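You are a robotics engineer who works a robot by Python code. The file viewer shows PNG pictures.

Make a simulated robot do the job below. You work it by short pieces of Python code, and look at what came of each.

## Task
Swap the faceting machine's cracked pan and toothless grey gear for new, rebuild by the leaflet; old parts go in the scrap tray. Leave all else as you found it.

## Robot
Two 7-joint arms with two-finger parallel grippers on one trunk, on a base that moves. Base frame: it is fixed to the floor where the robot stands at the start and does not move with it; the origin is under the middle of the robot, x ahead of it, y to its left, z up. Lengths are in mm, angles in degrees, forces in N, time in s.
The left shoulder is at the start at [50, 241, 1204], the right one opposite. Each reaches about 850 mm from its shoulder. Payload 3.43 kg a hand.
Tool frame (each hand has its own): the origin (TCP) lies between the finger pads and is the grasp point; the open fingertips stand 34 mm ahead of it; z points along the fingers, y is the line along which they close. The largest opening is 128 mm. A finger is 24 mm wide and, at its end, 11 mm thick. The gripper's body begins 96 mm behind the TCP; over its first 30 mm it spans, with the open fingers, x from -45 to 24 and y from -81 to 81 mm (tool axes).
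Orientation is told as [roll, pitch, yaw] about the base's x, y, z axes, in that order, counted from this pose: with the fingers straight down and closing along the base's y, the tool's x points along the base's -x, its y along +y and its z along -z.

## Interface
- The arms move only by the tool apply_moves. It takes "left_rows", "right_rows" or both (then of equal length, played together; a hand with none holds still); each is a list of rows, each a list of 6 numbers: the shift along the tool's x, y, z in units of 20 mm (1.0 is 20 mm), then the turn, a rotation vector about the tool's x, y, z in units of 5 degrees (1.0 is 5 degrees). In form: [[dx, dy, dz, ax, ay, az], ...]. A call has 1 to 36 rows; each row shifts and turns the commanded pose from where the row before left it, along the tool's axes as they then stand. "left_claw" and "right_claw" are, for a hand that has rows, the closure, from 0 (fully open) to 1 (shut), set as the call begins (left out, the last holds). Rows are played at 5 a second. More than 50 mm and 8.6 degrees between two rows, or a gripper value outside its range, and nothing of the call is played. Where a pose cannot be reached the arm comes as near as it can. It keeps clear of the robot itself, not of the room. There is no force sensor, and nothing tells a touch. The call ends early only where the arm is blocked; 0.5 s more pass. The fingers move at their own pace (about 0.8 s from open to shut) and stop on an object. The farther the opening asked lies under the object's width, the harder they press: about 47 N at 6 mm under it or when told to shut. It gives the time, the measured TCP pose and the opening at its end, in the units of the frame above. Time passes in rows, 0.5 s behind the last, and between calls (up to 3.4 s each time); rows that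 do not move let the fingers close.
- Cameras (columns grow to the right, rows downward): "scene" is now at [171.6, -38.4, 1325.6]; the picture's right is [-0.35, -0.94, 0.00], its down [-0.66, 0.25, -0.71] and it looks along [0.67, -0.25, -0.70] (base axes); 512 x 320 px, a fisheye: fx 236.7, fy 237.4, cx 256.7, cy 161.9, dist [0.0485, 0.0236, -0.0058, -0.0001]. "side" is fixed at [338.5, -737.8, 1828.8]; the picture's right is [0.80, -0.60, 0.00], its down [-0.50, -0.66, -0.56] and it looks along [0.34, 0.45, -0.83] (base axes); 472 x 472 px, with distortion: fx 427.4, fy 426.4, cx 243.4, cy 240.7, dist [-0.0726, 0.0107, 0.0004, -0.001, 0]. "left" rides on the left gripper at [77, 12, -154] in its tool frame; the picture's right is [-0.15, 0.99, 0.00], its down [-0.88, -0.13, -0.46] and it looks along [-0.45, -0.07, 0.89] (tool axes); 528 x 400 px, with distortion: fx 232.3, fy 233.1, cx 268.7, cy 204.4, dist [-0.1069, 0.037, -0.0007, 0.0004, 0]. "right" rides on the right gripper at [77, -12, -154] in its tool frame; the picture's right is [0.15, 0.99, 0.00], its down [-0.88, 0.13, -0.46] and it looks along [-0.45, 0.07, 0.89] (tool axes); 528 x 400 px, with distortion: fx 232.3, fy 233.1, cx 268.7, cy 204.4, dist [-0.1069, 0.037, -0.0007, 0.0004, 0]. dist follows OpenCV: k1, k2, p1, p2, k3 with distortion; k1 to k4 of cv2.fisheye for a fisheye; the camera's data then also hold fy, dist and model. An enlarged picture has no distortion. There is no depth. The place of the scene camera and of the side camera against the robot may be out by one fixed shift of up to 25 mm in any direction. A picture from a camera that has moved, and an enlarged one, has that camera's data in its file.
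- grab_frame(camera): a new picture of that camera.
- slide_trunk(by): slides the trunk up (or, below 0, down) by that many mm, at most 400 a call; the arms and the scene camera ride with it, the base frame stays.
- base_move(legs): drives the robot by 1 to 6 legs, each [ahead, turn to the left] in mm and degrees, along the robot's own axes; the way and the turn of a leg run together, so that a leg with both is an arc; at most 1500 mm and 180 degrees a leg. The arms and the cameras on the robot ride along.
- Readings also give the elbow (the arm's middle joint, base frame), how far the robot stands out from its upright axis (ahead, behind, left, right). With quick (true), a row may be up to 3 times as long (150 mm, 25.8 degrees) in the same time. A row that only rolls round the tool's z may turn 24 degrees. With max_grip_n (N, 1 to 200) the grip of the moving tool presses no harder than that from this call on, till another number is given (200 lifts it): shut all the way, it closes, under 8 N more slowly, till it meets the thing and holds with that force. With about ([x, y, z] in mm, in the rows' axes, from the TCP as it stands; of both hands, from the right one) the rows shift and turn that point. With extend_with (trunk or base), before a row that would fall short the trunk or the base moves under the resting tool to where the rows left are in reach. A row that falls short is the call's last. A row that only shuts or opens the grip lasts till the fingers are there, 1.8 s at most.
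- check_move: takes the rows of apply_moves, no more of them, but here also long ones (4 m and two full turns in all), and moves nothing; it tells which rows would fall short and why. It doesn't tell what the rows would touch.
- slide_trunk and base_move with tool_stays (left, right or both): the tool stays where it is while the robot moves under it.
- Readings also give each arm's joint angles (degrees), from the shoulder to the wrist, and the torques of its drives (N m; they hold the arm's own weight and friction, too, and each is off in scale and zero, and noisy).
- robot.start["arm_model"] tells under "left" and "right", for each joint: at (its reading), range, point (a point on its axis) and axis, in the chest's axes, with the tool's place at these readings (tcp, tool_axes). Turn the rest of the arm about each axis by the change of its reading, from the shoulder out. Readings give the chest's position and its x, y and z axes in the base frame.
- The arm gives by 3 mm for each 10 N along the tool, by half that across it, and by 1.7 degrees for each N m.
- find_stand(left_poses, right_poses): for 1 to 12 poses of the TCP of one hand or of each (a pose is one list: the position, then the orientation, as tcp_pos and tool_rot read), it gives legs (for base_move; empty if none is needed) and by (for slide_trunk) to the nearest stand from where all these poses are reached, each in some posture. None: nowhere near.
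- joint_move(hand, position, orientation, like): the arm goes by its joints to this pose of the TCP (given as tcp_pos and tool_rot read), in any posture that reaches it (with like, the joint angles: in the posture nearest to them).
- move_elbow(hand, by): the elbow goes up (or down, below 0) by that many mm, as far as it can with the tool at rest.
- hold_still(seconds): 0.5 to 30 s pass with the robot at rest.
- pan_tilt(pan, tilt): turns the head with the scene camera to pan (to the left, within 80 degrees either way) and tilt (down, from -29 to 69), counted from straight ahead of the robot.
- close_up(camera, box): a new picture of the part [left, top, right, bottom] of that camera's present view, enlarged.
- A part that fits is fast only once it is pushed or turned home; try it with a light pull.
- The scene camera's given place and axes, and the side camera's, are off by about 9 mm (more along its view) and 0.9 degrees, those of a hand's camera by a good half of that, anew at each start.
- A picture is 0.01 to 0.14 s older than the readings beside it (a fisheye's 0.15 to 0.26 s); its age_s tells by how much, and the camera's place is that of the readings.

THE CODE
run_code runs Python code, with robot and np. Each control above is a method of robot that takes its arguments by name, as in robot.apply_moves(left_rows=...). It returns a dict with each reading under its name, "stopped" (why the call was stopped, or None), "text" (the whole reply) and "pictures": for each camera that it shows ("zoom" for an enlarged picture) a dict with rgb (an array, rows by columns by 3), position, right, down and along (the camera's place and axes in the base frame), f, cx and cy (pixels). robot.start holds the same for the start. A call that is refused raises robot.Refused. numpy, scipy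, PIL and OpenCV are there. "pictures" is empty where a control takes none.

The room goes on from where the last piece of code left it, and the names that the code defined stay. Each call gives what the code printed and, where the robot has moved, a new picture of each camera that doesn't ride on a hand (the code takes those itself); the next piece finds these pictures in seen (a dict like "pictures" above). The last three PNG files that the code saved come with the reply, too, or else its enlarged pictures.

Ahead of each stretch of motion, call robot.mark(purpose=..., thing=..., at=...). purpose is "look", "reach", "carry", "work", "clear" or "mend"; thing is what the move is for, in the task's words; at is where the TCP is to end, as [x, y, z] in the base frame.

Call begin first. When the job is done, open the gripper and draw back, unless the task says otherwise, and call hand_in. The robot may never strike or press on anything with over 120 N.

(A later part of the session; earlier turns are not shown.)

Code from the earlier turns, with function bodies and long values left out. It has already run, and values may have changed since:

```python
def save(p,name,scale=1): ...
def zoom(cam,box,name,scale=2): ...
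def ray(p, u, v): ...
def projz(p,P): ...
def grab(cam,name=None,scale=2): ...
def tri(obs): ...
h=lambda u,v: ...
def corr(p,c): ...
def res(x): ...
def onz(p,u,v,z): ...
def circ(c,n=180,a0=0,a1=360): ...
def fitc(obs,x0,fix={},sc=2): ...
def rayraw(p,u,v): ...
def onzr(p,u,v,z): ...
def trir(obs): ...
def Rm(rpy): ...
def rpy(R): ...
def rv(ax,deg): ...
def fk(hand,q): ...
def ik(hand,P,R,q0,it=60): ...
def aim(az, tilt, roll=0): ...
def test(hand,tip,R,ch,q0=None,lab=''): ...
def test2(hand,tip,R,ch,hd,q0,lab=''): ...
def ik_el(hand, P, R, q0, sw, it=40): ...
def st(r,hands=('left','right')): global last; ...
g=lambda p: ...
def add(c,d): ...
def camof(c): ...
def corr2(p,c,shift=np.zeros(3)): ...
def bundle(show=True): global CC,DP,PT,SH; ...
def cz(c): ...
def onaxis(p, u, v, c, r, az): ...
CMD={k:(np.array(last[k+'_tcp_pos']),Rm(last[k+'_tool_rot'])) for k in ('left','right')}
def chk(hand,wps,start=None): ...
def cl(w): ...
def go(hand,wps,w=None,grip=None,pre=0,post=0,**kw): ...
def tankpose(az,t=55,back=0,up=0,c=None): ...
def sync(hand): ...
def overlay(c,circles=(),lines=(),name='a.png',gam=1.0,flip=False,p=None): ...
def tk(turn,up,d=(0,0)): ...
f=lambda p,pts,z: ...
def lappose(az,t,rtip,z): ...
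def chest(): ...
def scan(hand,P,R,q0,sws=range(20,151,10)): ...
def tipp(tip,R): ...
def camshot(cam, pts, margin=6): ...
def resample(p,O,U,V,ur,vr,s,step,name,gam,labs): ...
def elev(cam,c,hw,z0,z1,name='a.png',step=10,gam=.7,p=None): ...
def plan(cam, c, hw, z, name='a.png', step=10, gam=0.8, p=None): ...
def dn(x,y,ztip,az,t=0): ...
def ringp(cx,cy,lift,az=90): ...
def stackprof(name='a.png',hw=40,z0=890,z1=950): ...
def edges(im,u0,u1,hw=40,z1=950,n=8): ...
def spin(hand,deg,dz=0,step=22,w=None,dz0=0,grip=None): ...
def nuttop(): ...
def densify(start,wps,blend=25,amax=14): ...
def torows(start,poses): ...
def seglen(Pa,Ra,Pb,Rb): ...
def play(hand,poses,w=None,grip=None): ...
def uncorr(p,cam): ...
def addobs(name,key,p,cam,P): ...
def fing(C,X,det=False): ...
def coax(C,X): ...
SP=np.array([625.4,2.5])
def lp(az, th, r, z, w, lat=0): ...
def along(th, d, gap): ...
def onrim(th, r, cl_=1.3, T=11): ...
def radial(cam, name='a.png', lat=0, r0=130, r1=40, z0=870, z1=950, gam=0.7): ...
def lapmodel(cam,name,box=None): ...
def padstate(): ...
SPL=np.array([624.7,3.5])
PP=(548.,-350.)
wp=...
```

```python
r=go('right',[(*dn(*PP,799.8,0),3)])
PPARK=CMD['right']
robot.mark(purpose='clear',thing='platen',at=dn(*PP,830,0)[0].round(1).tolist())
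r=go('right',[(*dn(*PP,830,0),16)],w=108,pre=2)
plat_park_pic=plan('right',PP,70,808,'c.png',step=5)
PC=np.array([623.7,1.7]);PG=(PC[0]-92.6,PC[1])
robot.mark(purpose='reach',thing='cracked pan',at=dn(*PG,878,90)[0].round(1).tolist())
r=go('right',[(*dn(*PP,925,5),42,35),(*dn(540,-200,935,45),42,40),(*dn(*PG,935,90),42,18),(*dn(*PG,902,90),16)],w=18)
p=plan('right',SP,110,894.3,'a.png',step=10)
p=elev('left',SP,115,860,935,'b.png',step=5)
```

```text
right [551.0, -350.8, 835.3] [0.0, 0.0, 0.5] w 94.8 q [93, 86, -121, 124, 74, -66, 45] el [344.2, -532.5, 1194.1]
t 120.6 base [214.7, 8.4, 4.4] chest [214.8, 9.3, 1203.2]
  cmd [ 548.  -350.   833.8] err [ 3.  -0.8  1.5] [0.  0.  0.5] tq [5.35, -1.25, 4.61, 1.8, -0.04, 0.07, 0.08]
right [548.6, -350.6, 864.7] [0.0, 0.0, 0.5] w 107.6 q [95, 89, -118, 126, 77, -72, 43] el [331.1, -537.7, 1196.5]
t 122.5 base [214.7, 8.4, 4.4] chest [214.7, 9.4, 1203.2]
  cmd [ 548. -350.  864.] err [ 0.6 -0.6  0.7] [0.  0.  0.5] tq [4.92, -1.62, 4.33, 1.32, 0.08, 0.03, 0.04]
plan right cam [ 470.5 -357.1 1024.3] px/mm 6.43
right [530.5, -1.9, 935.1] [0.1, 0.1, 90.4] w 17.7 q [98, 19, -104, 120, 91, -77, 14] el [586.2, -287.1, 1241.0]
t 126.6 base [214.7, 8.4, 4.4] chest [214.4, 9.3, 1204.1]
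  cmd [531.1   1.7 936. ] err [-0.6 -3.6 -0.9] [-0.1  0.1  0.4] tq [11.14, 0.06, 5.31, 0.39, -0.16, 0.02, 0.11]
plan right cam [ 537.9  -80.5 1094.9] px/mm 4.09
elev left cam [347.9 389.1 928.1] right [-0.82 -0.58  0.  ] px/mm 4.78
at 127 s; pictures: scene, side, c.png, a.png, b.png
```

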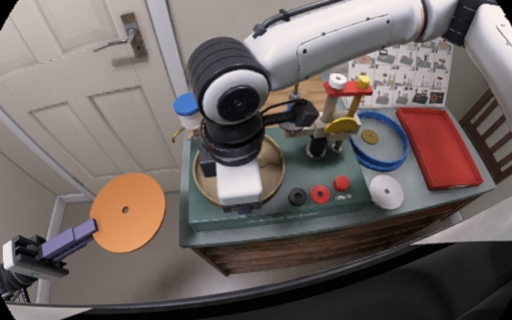

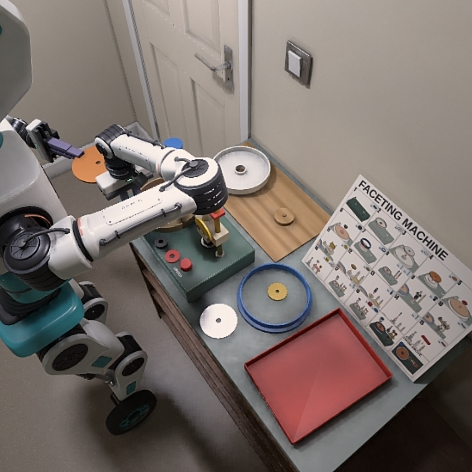

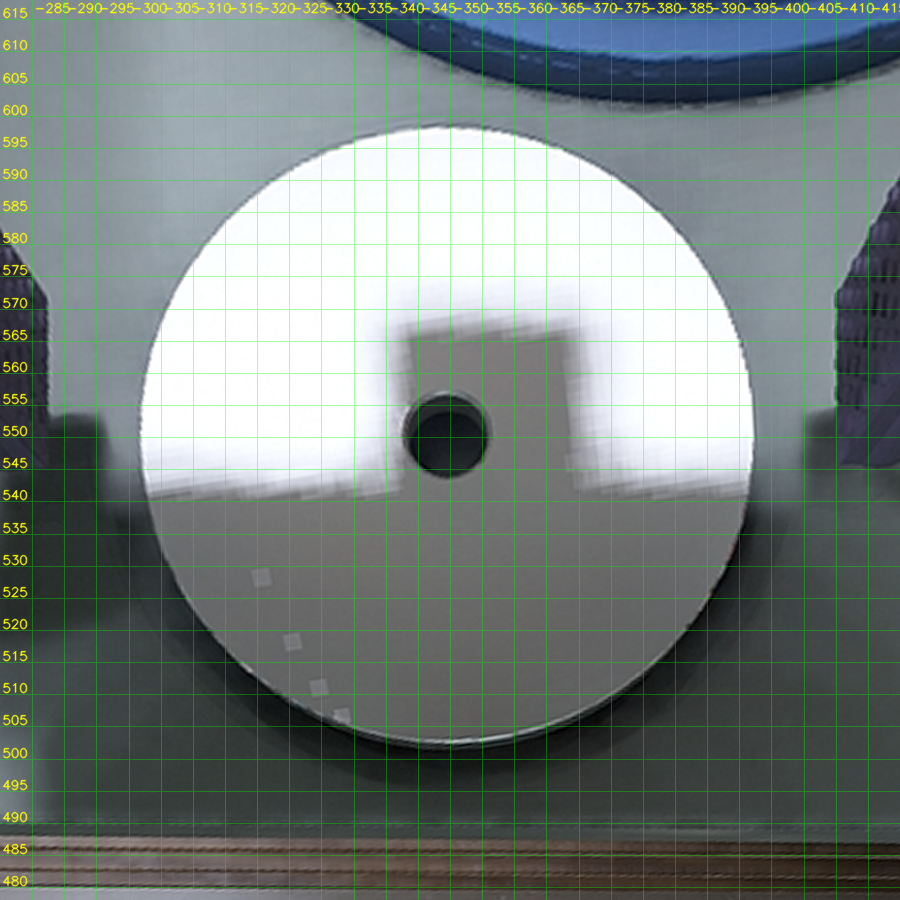

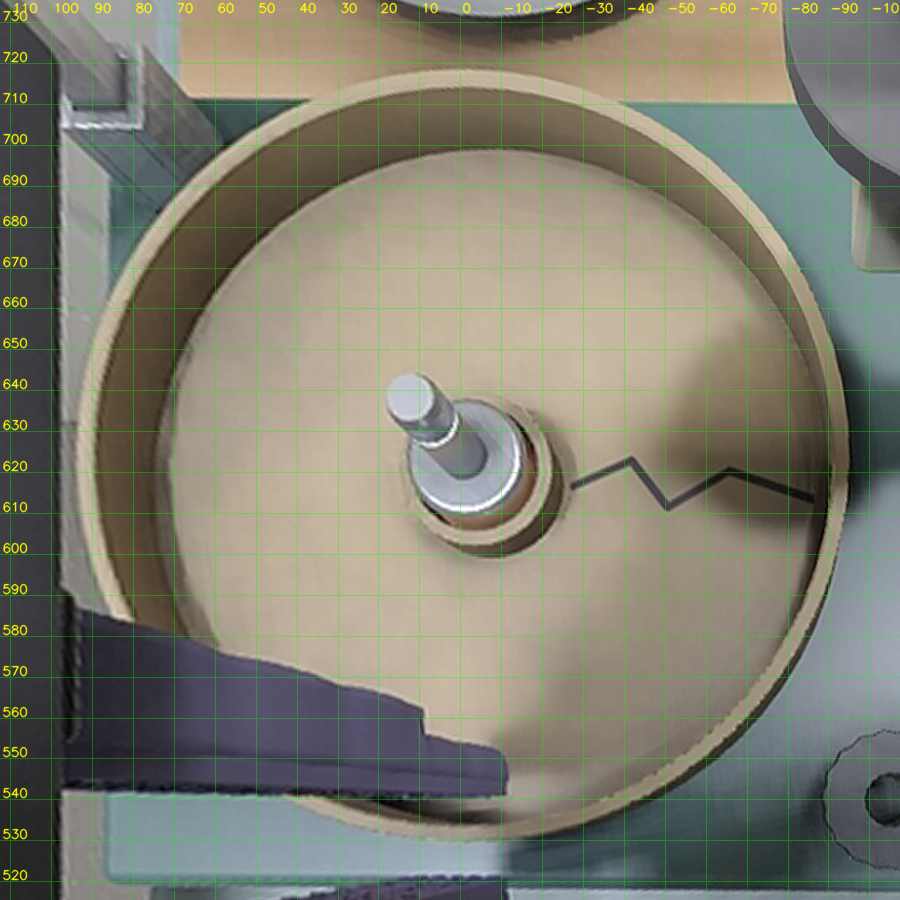

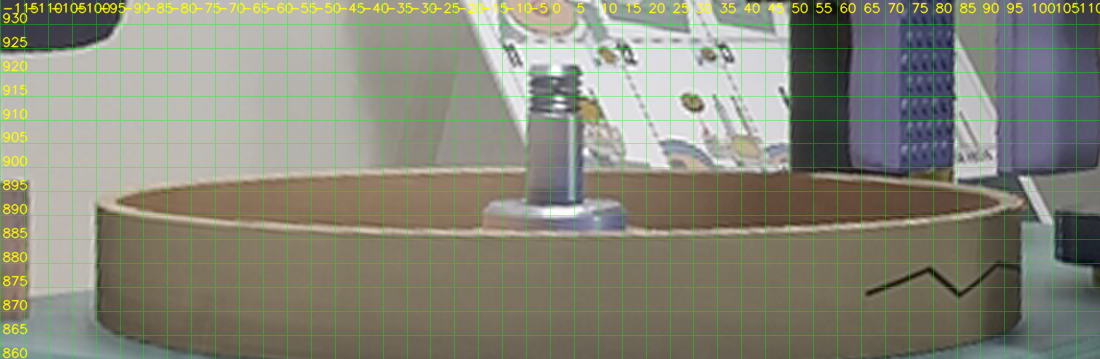

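```python
def panp(cx,cy,lift,az=90):
    u=rv([0,0,1],az-90)@np.array([1.,0,0]);return dn(cx-92.6*u[0],cy-92.6*u[1],877.5+lift,az)
PC=np.array([625.3,2.6])
r=go('right',[(*panp(*PC,18),6),(*panp(*PC,0),9)])
r=go('right',[],w=0,post=1)
pan_home=CMD['right'];pan_home_pic=plan('right',SP,110,894.3,'a.png',step=10)
robot.mark(purpose='carry',thing='cracked pan',at=panp(690,-607,-68,84)[0].round(1).tolist())
r=go('right',[(*panp(*PC,26),7)])
p=elev('left',SP,115,860,945,'b.png',step=5)
p=plan('right',SP,110,920.3,'c.png',step=10)
```

```text
right [532.7, 0.5, 911.6] [-0.1, 0.1, 90.4] w 17.7 q [95, 18, -106, 119, 87, -75, 15] el [584.1, -284.4, 1226.2]
t 127.8 base [214.7, 8.4, 4.4] chest [214.4, 9.3, 1204.1]
  cmd [532.7   2.6 911.5] err [ 0.  -2.1  0.1] [-0.1 -0.1  0.4] tq [10.74, 0.28, 5.21, 1.06, -0.16, 0.02, 0.11]
right [532.8, 1.0, 911.4] [0.0, 0.0, 90.5] w 4.0 q [95, 18, -106, 119, 87, -75, 14] el [584.1, -284.4, 1226.2]
t 128.5 base [214.7, 8.4, 4.4] chest [214.4, 9.4, 1204.1]
  cmd [532.7   2.6 911.5] err [ 0.1 -1.6 -0.1] [0.  0.  0.5] tq [10.97, 0.11, 4.92, 0.68, -0.03, -0.12, 0.12]
plan right cam [ 538.8  -77.7 1071.2] px/mm 4.09
right [532.4, 0.2, 938.0] [0.1, 0.0, 90.2] w 4.0 q [98, 19, -103, 120, 91, -78, 14] el [585.2, -289.5, 1236.9]
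t 129.8 base [214.7, 8.4, 4.4] chest [214.6, 9.3, 1204.1]
  cmd [532.7   2.6 937.5] err [-0.3 -2.4  0.5] [-0.   0.1  0.2] tq [11.72, -0.54, 5.94, 0.7, -0.33, -0.16, 0.11]
elev left cam [348.  389.2 928.1] right [-0.82 -0.58  0.  ] px/mm 4.78
plan right cam [ 539.1  -78.9 1097.1] px/mm 4.09
at 130 s; pictures: scene, side, a.png, b.png, c.png
```

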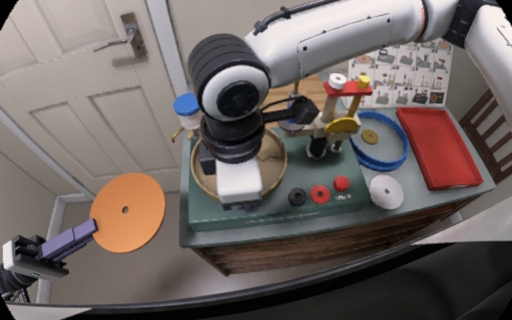

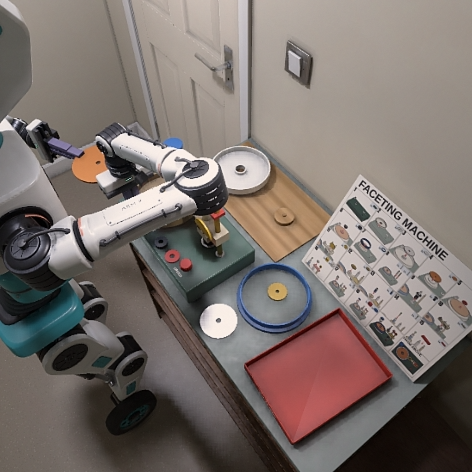

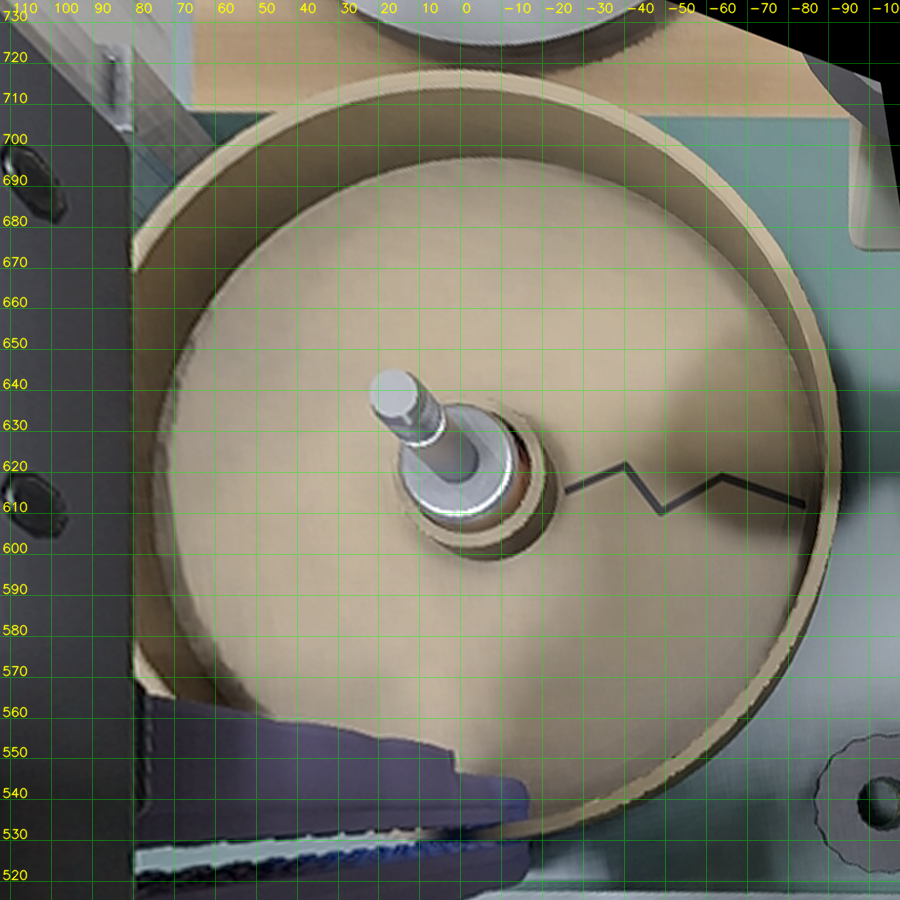

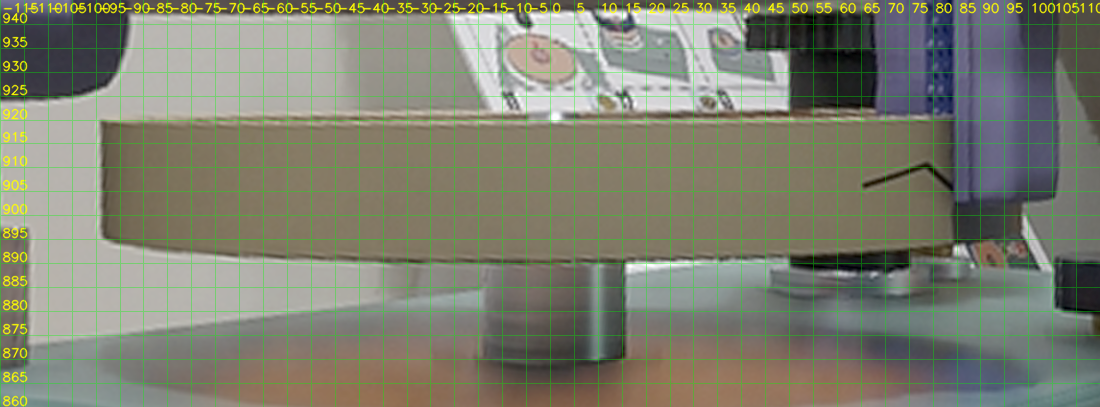

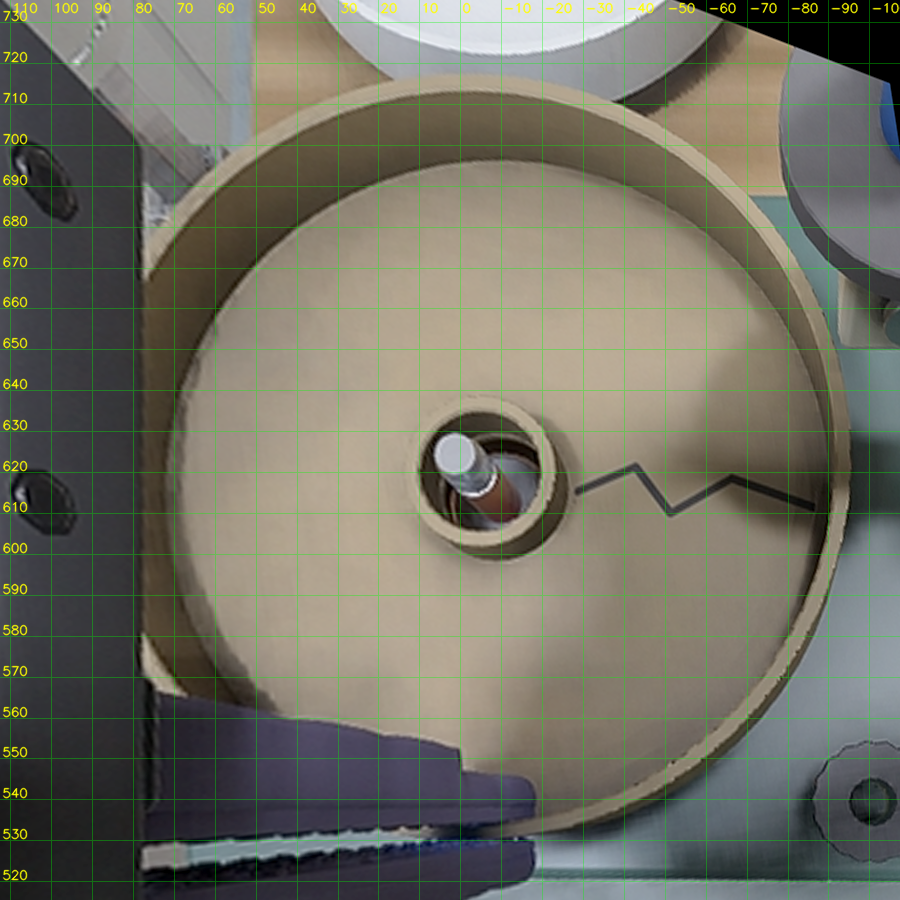

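```python
O=PC+[-0.3,3.2]   # command that puts the pan's middle on the spindle
def pr_(dx,dy,lift): return panp(O[0]+dx,O[1]+dy,lift)
r=go('right',[(*pr_(-7,4,40),7,4),(*pr_(-7,4,55),7,2),(*pr_(-28,9,61),14,10),(*pr_(-47,13,76),24)])
p=elev('left',SP,135,860,1000,'b.png',step=10)
TRAYC=np.array([688.,-606.])
wp=[(*pr_(-53,8,252),42,45),(*panp(680,-420,252,86),42,50),(*panp(*TRAYC,130,84),42,50),(*panp(*TRAYC,-25,84),42)]
chk('right',wp+[panp(*TRAYC,-68,84)])
p=plan('side',(660,-603),170,827,'a.png',step=10)
```

```text
right [484.0, 16.0, 987.3] [0.1, 0.0, 90.2] w 4.0 q [104, 14, -96, 125, 99, -80, 23] el [580.6, -263.9, 1271.3]
t 131.9 base [214.7, 8.4, 4.4] chest [214.7, 8.9, 1201.9]
  cmd [485.4  18.8 987.5] err [-1.4 -2.8 -0.2] [-0.   0.1  0.2] tq [10.49, 0.66, 5.59, -0.83, -0.11, -0.09, 0.01]
elev left cam [347.9 389.2 928.1] right [-0.82 -0.58  0.  ] px/mm 4.07
every row is in reach
plan side cam [ 337.  -755.7 1823.5] px/mm 2.65
at 132 s; pictures: scene, side, b.png, a.png
```

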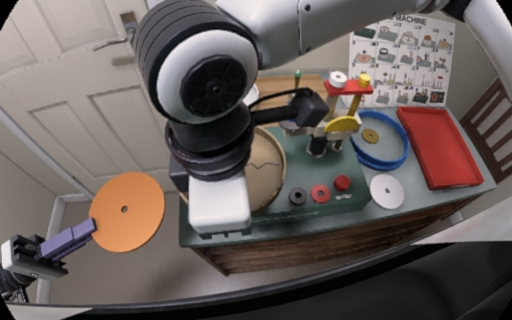

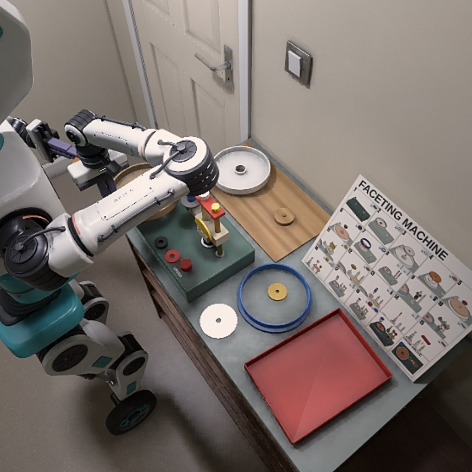

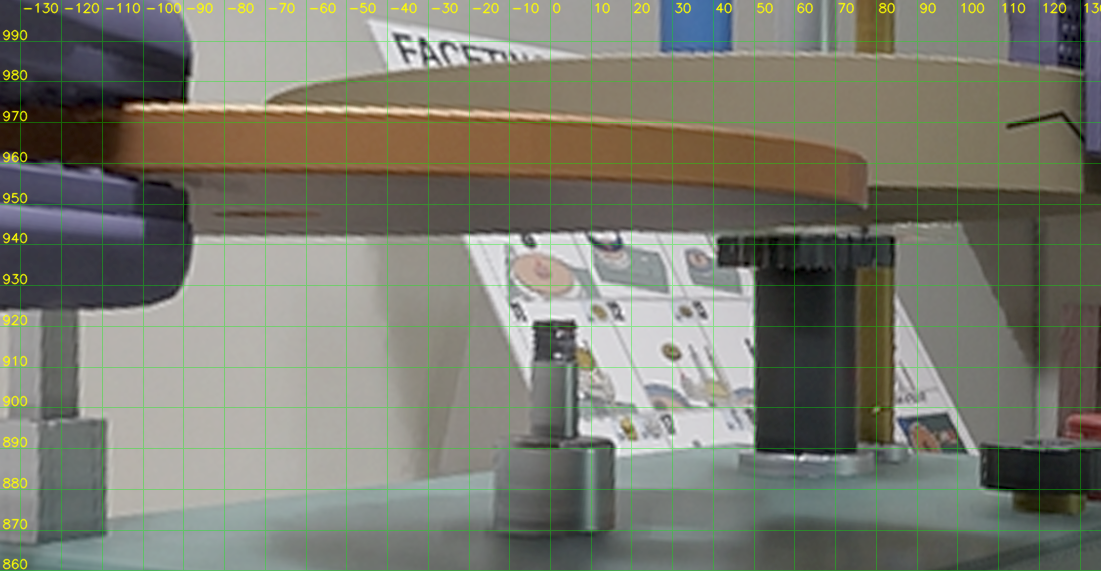

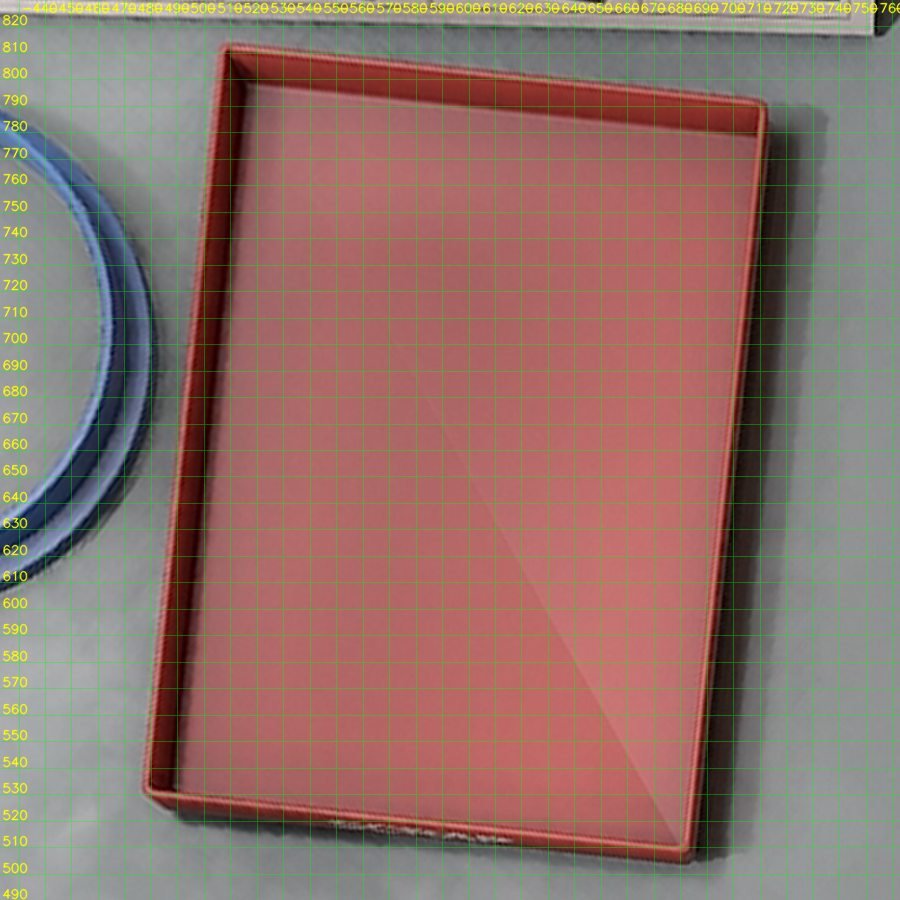

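```python
TRAYC=np.array([690.,-605.])
r=go('right',[(*pr_(-53,8,252),42,45),(*panp(680,-420,252,86),42,50),(*panp(*TRAYC,130,84),42,50),(*panp(*TRAYC,-34,84),42)])
p=plan('side',(680,-606),140,835,'a.png',step=10)
p=plan('right',(680,-606),140,827,'b.png',step=10)
p2=plan('right',(680,-606),140,860.3,'c.png',step=10,p=p)
```

```text
right [599.8, -596.2, 878.9] [-0.1, 0.2, 84.5] w 4.0 q [123, 92, -139, 80, 92, -74, -92] el [316.7, -536.8, 1193.1]
t 137.8 base [214.7, 8.4, 4.4] chest [215.0, 8.5, 1207.2]
  cmd [ 597.9 -595.3  877.5] err [ 1.9 -0.9  1.4] [-0.21 -0.08  0.5 ] tq [5.56, -7.5, 6.62, 0.7, -0.1, 0.21, 0.01]
plan side cam [ 337.  -755.7 1823.5] px/mm 3.21
plan right cam [ 599.6 -674.9 1036.4] px/mm 3.21
plan right cam [ 599.6 -674.9 1036.4] px/mm 3.21
at 138 s; pictures: scene, side, a.png, b.png, c.png
```

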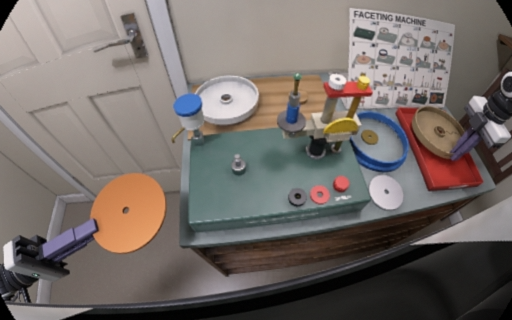

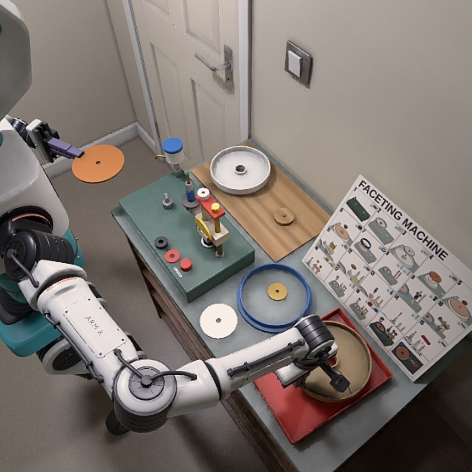

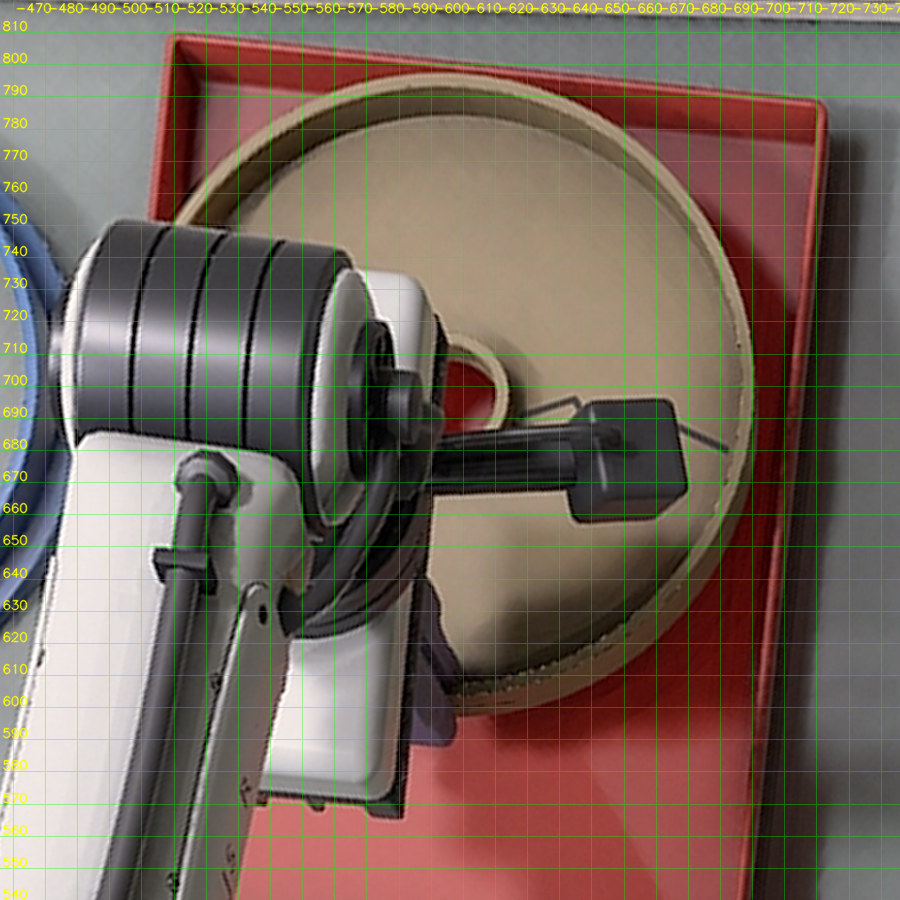

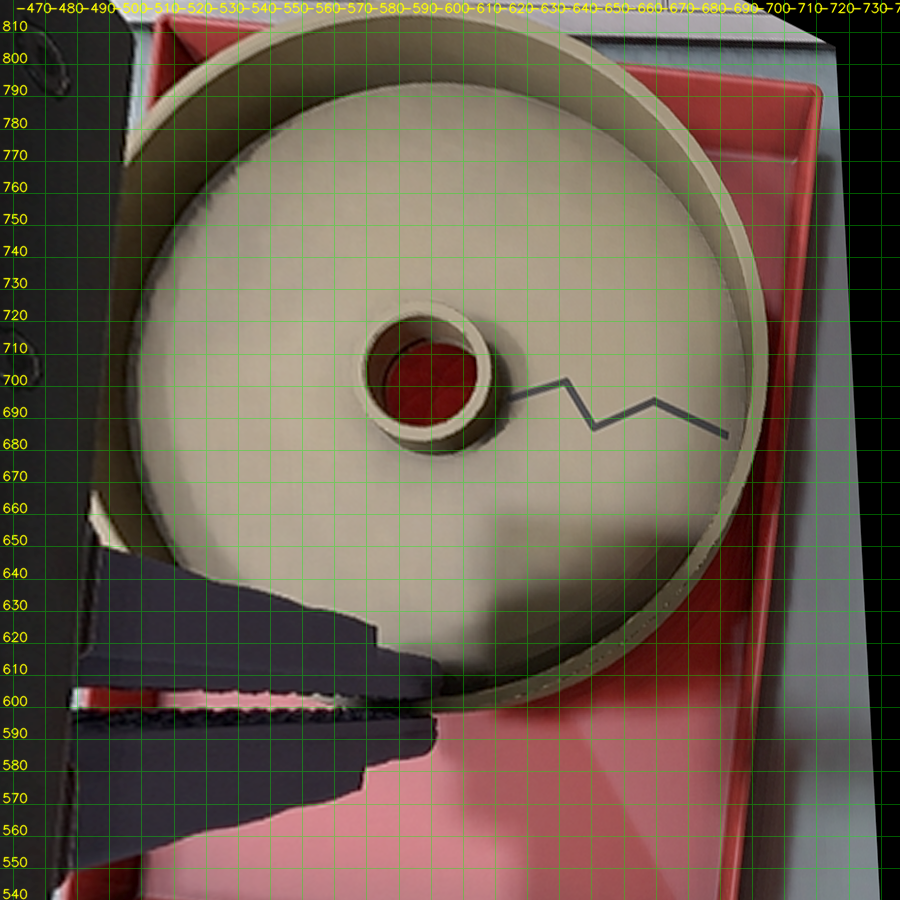

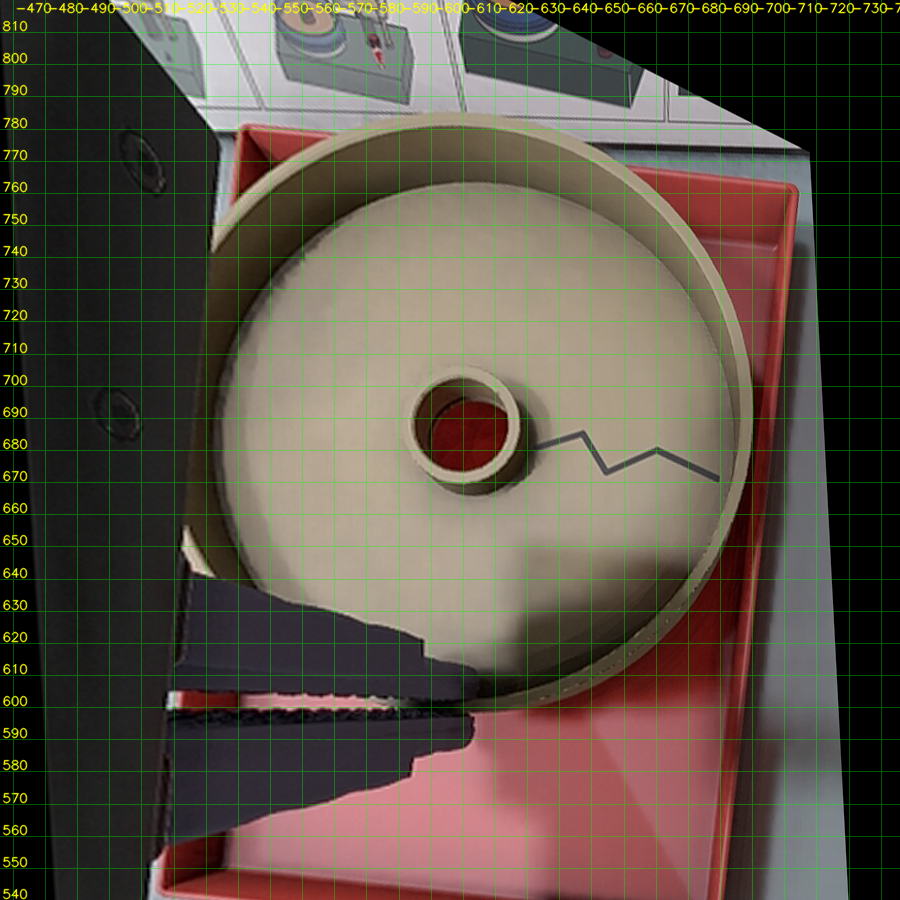

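```python
r=go('right',[(*panp(*TRAYC,-56,84),10,0),(*panp(*TRAYC,-67.5,84),5)])
p=plan('right',(680,-606),140,827,'b.png',step=10)
p=plan('scene',(680,-606),140,827,'a.png',step=10)
# the new pan
p=plan('scene',(896,21),120,842,'c.png',step=10)
```

```text
right [600.3, -595.5, 845.5] [-0.3, 0.0, 84.6] w 4.0 q [117, 88, -142, 77, 97, -66, -93] el [332.4, -536.5, 1201.1]
t 139.1 base [214.7, 8.4, 4.4] chest [214.9, 8.8, 1207.3]
  cmd [ 597.9 -595.3  844. ] err [ 2.4 -0.2  1.5] [-0.03 -0.3   0.6 ] tq [5.69, -6.24, 4.91, -0.55, 0.06, -0.01, -0.05]
plan right cam [ 598.4 -676.2 1003.8] px/mm 3.21
plan scene cam [ 362.2   -6.2 1301.8] px/mm 3.21
plan scene cam [ 362.2   -6.2 1301.8] px/mm 3.75
at 139 s; pictures: scene, side, b.png, a.png, c.png
```

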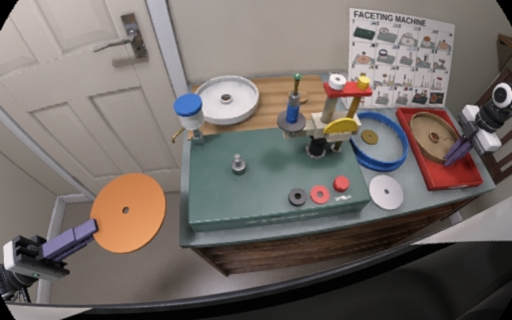

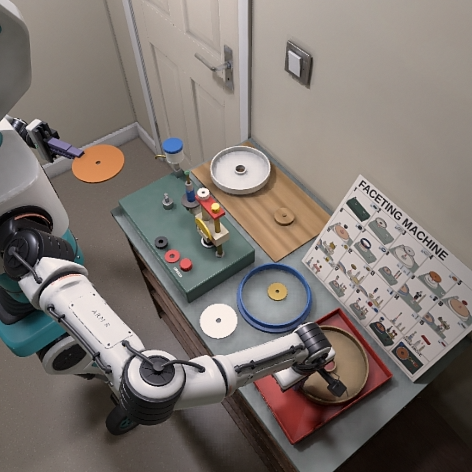

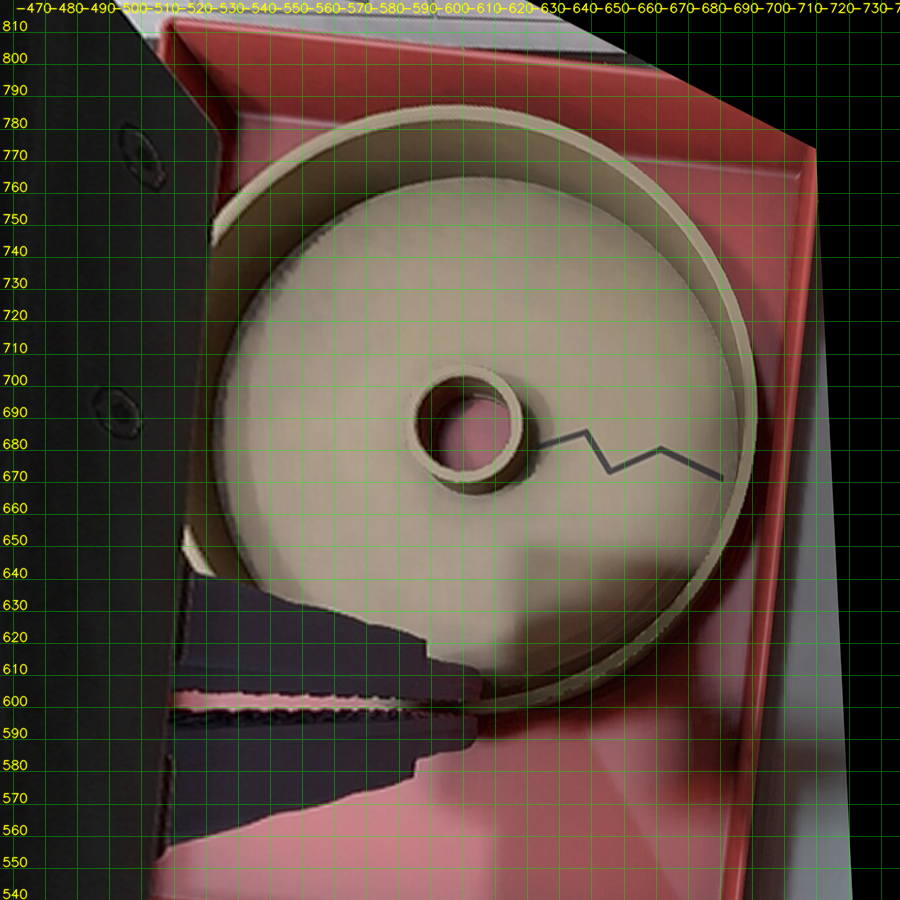

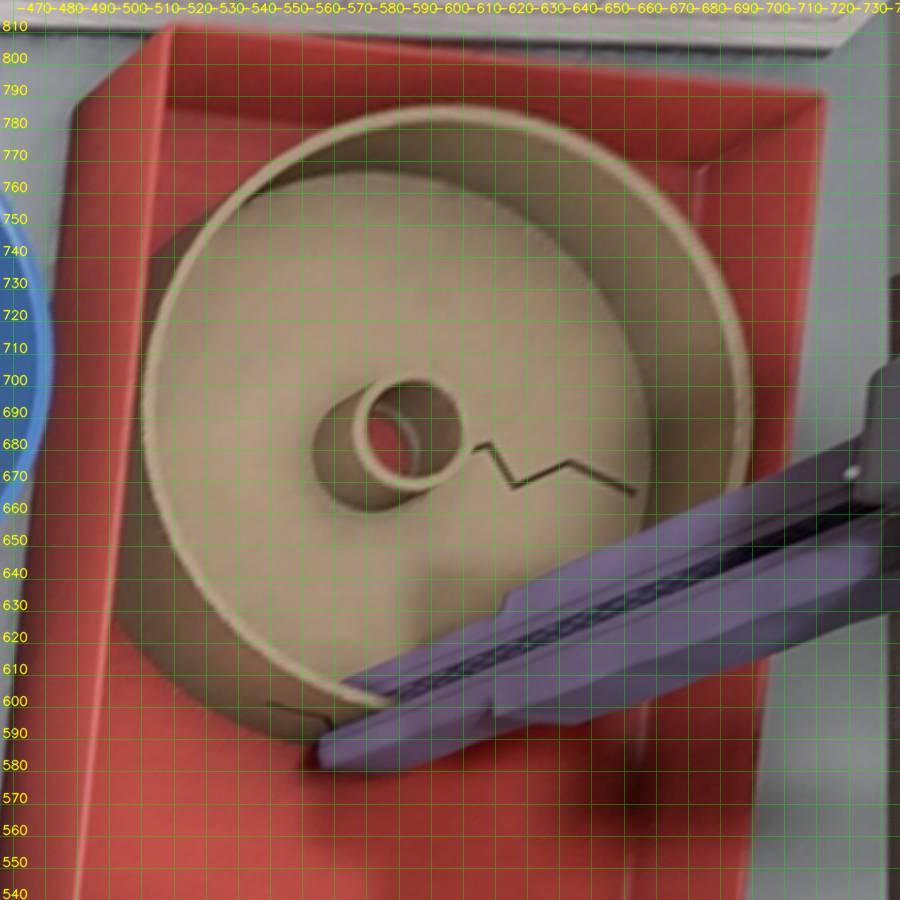

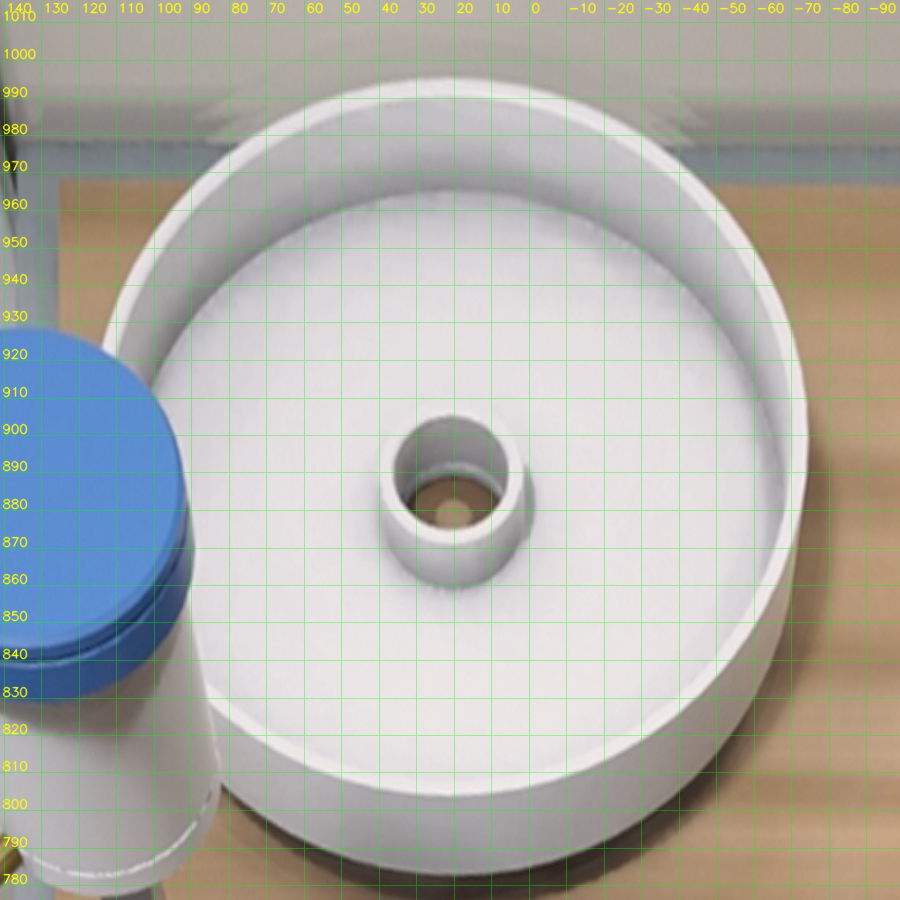

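```python
robot.mark(purpose='clear',thing='cracked pan',at=panp(*TRAYC,-30,84)[0].round(1).tolist())
r=go('right',[(*panp(*TRAYC,-35,84),16)],w=18,pre=2)
NPC=np.array([896.5,21.3]);AP=112
LN=820.3-870   # lift of the new pan on its stand against the pan's seat
robot.mark(purpose='reach',thing='new pan',at=panp(*NPC,LN,AP)[0].round(1).tolist())
wp=[(*dn(610,-580,940,86),42,45),(*dn(750,-370,955,96),42,60),(*dn(795,-110,955,108),42,40),(*panp(*NPC,LN+95,AP),36)]
chk('right',wp+[panp(*NPC,LN,AP),panp(*NPC,LN+195,AP),panp(578,25,LN+195,AP)])
r=go('right',wp)
```

```text
right [599.3, -596.2, 876.9] [-0.3, 0.0, 84.3] w 17.9 q [121, 92, -137, 80, 92, -74, -92] el [316.3, -538.5, 1196.7]
t 141.0 base [214.7, 8.4, 4.4] chest [214.8, 8.7, 1207.2]
  cmd [ 597.9 -595.3  876.5] err [ 1.4 -0.9  0.4] [-0.03 -0.3   0.3 ] tq [4.99, -7.57, 5.26, 0.03, 0.03, 0.05, 0.01]
every row is in reach
right [809.9, -13.8, 956.9] [-0.1, -0.1, 112.0] w 17.9 q [97, 6, -110, 51, 108, -80, -66] el [589.2, -218.2, 1241.9]
t 145.5 base [214.7, 8.4, 4.4] chest [214.3, 8.8, 1208.8]
  cmd [810.6 -13.4 956.8] err [-0.7 -0.4  0.1] [ 0.13 -0.06 -0.  ] tq [15.9, -0.03, 4.33, -0.92, -0.14, 0.1, 0.12]
at 145 s; pictures: scene, side
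```

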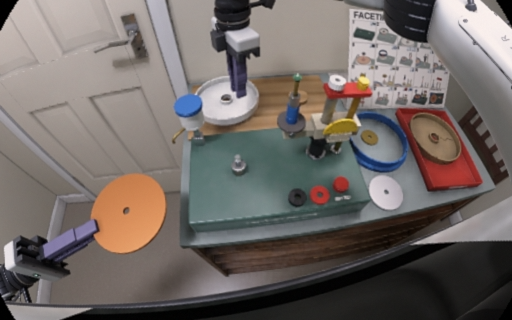

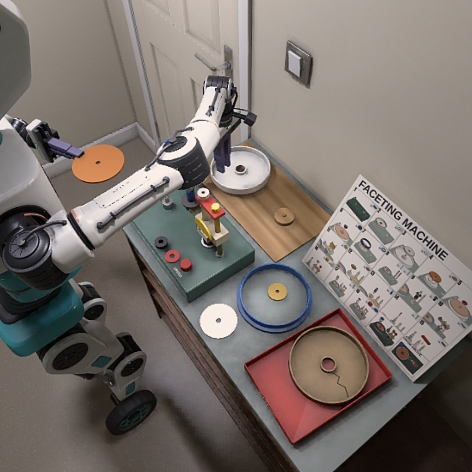

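```python
r=go('right',[(*panp(*NPC,LN+26,AP),24)])
p=plan('right',NPC,115,844.4,'a.png',step=10)
p=elev('left',(650,-140),130,980,1200,'b.png',step=20)
p=elev('left',NPC,115,800,880,'c.png',step=5)
```

```text
right [809.5, -12.4, 888.5] [-0.1, -0.2, 112.0] w 17.9 q [91, 4, -113, 48, 107, -74, -66] el [592.5, -208.3, 1203.9]
t 147.0 base [214.7, 8.4, 4.4] chest [214.9, 8.8, 1204.8]
  cmd [810.6 -13.4 887.8] err [-1.1  1.   0.7] [ 0.22 -0.02 -0.  ] tq [16.47, 0.22, 4.02, -1.09, -0.18, 0.12, 0.02]
plan right cam [ 845.4  -86.5 1047.5] px/mm 3.91
elev left cam [347.8 389.3 928.3] right [-0.87 -0.49  0.  ] px/mm 4.09
elev left cam [347.8 389.3 928.3] right [-0.56 -0.83  0.  ] px/mm 4.78
at 147 s; pictures: scene, side, a.png, b.png, c.png
```

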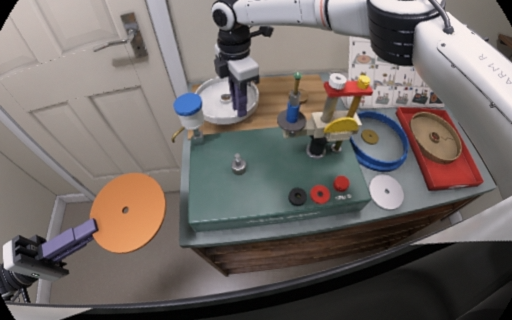

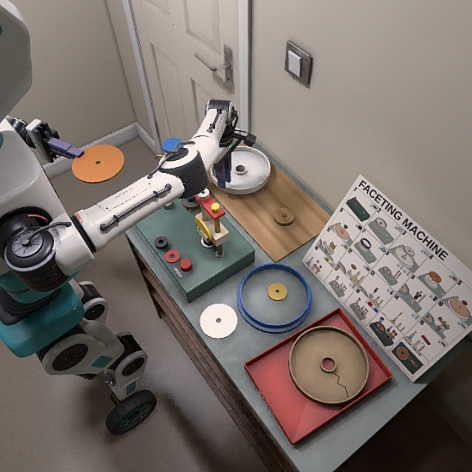

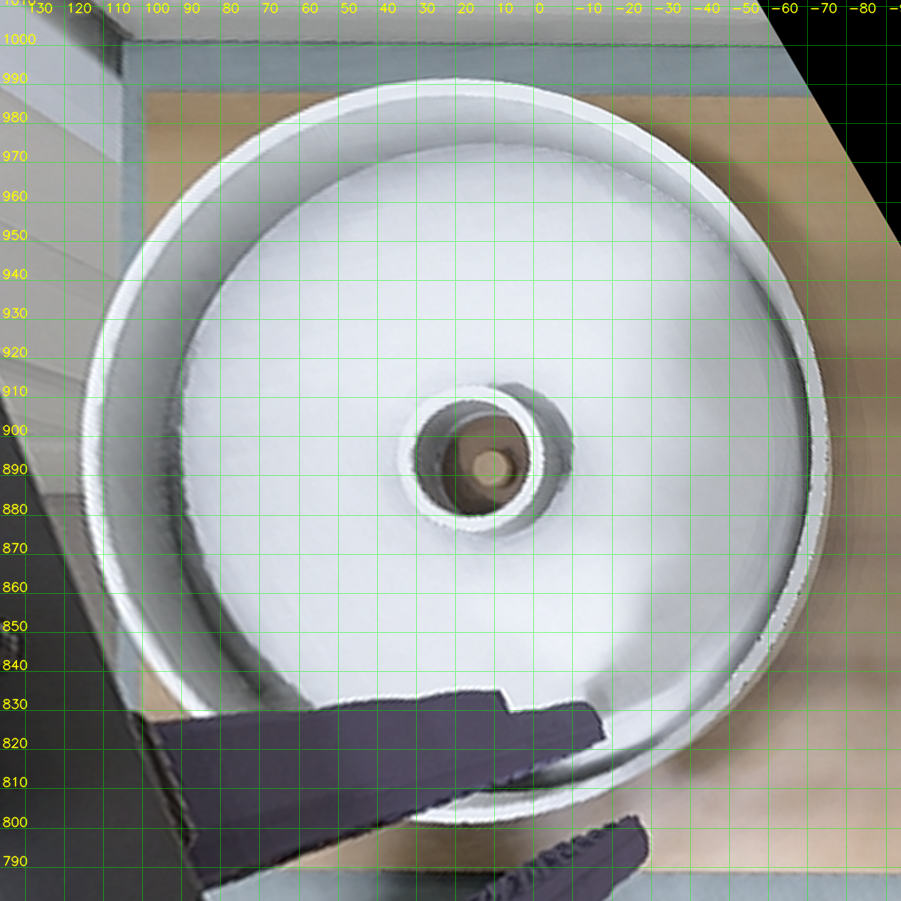

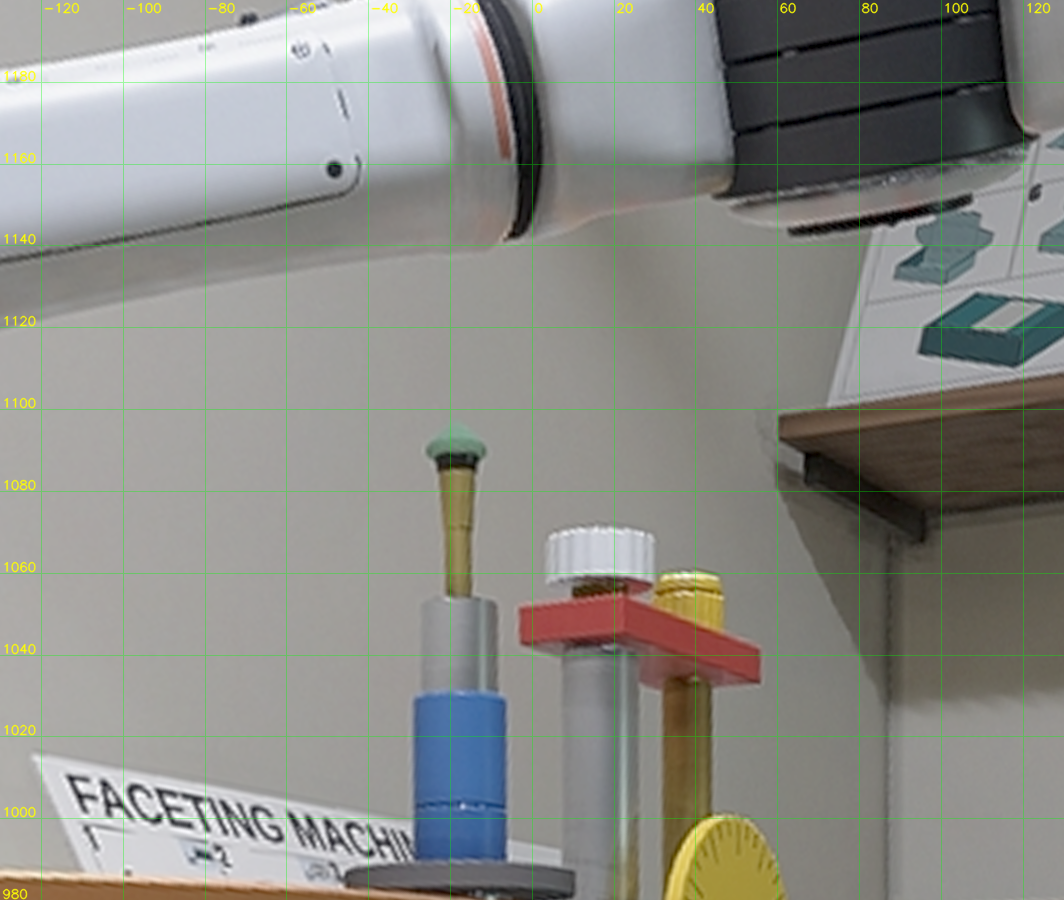

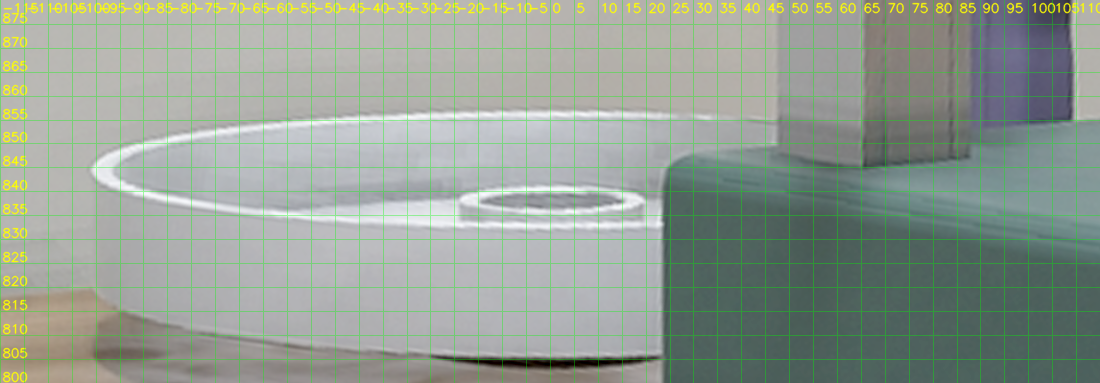

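```python
NPC=NPC+[0.3,-0.4]
r=go('right',[(*panp(*NPC,LN,AP),9)])
r=go('right',[],w=0,post=1)
robot.mark(purpose='carry',thing='new pan',at=panp(*SP,0,AP)[0].round(1).tolist())
wp=[(*panp(*NPC,LN+20,AP),9,6),(*panp(885,25,LN+205,AP),40,45),(*panp(700,30,LN+205,AP),40,30),(*panp(576,22,LN+205,AP),40,30),(*panp(577,19,80,AP),26)]
r=go('right',wp[:2])
p=plan('right',(885,25),115,845+205,'a.png',step=10)
p=elev('left',(885,25),130,960,1080,'c.png',step=5)
```

```text
right [810.3, -15.0, 862.6] [-0.1, -0.2, 112.0] w 17.9 q [88, 3, -113, 45, 106, -72, -68] el [589.8, -204.3, 1187.2]
t 148.4 base [214.7, 8.4, 4.4] chest [214.8, 8.9, 1204.9]
  cmd [810.9 -13.8 861.8] err [-0.6 -1.2  0.8] [ 0.22 -0.02 -0.  ] tq [16.9, -0.21, 3.47, -1.0, -0.1, 0.06, 0.06]
right [810.2, -13.8, 862.7] [-0.3, -0.3, 112.6] w 3.1 q [88, 3, -113, 45, 106, -72, -68] el [589.8, -202.7, 1184.3]
t 149.3 base [214.7, 8.4, 4.4] chest [214.8, 9.0, 1204.9]
  cmd [810.9 -13.8 861.8] err [-0.7 -0.   0.9] [ 0.39 -0.16  0.6 ] tq [16.44, 0.16, 3.07, -1.27, -0.29, -0.1, 0.17]
right [797.8, -9.1, 1067.4] [-0.2, 0.0, 112.5] w 3.1 q [108, 6, -106, 52, 113, -90, -65] el [582.8, -221.7, 1296.8]
t 151.6 base [214.7, 8.4, 4.4] chest [215.0, 9.8, 1206.4]
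  cmd [ 799.1   -9.7 1066.8] err [-1.3  0.6  0.6] [ 0.08 -0.19  0.5 ] tq [16.52, 0.07, 4.44, -1.89, -0.19, 0.14, 0.02]
plan right cam [ 835.3  -80.8 1227.1] px/mm 3.91
elev left cam [348.  389.1 928. ] right [-0.57 -0.82  0.  ] px/mm 4.23
at 152 s; pictures: scene, side, a.png, c.png
```

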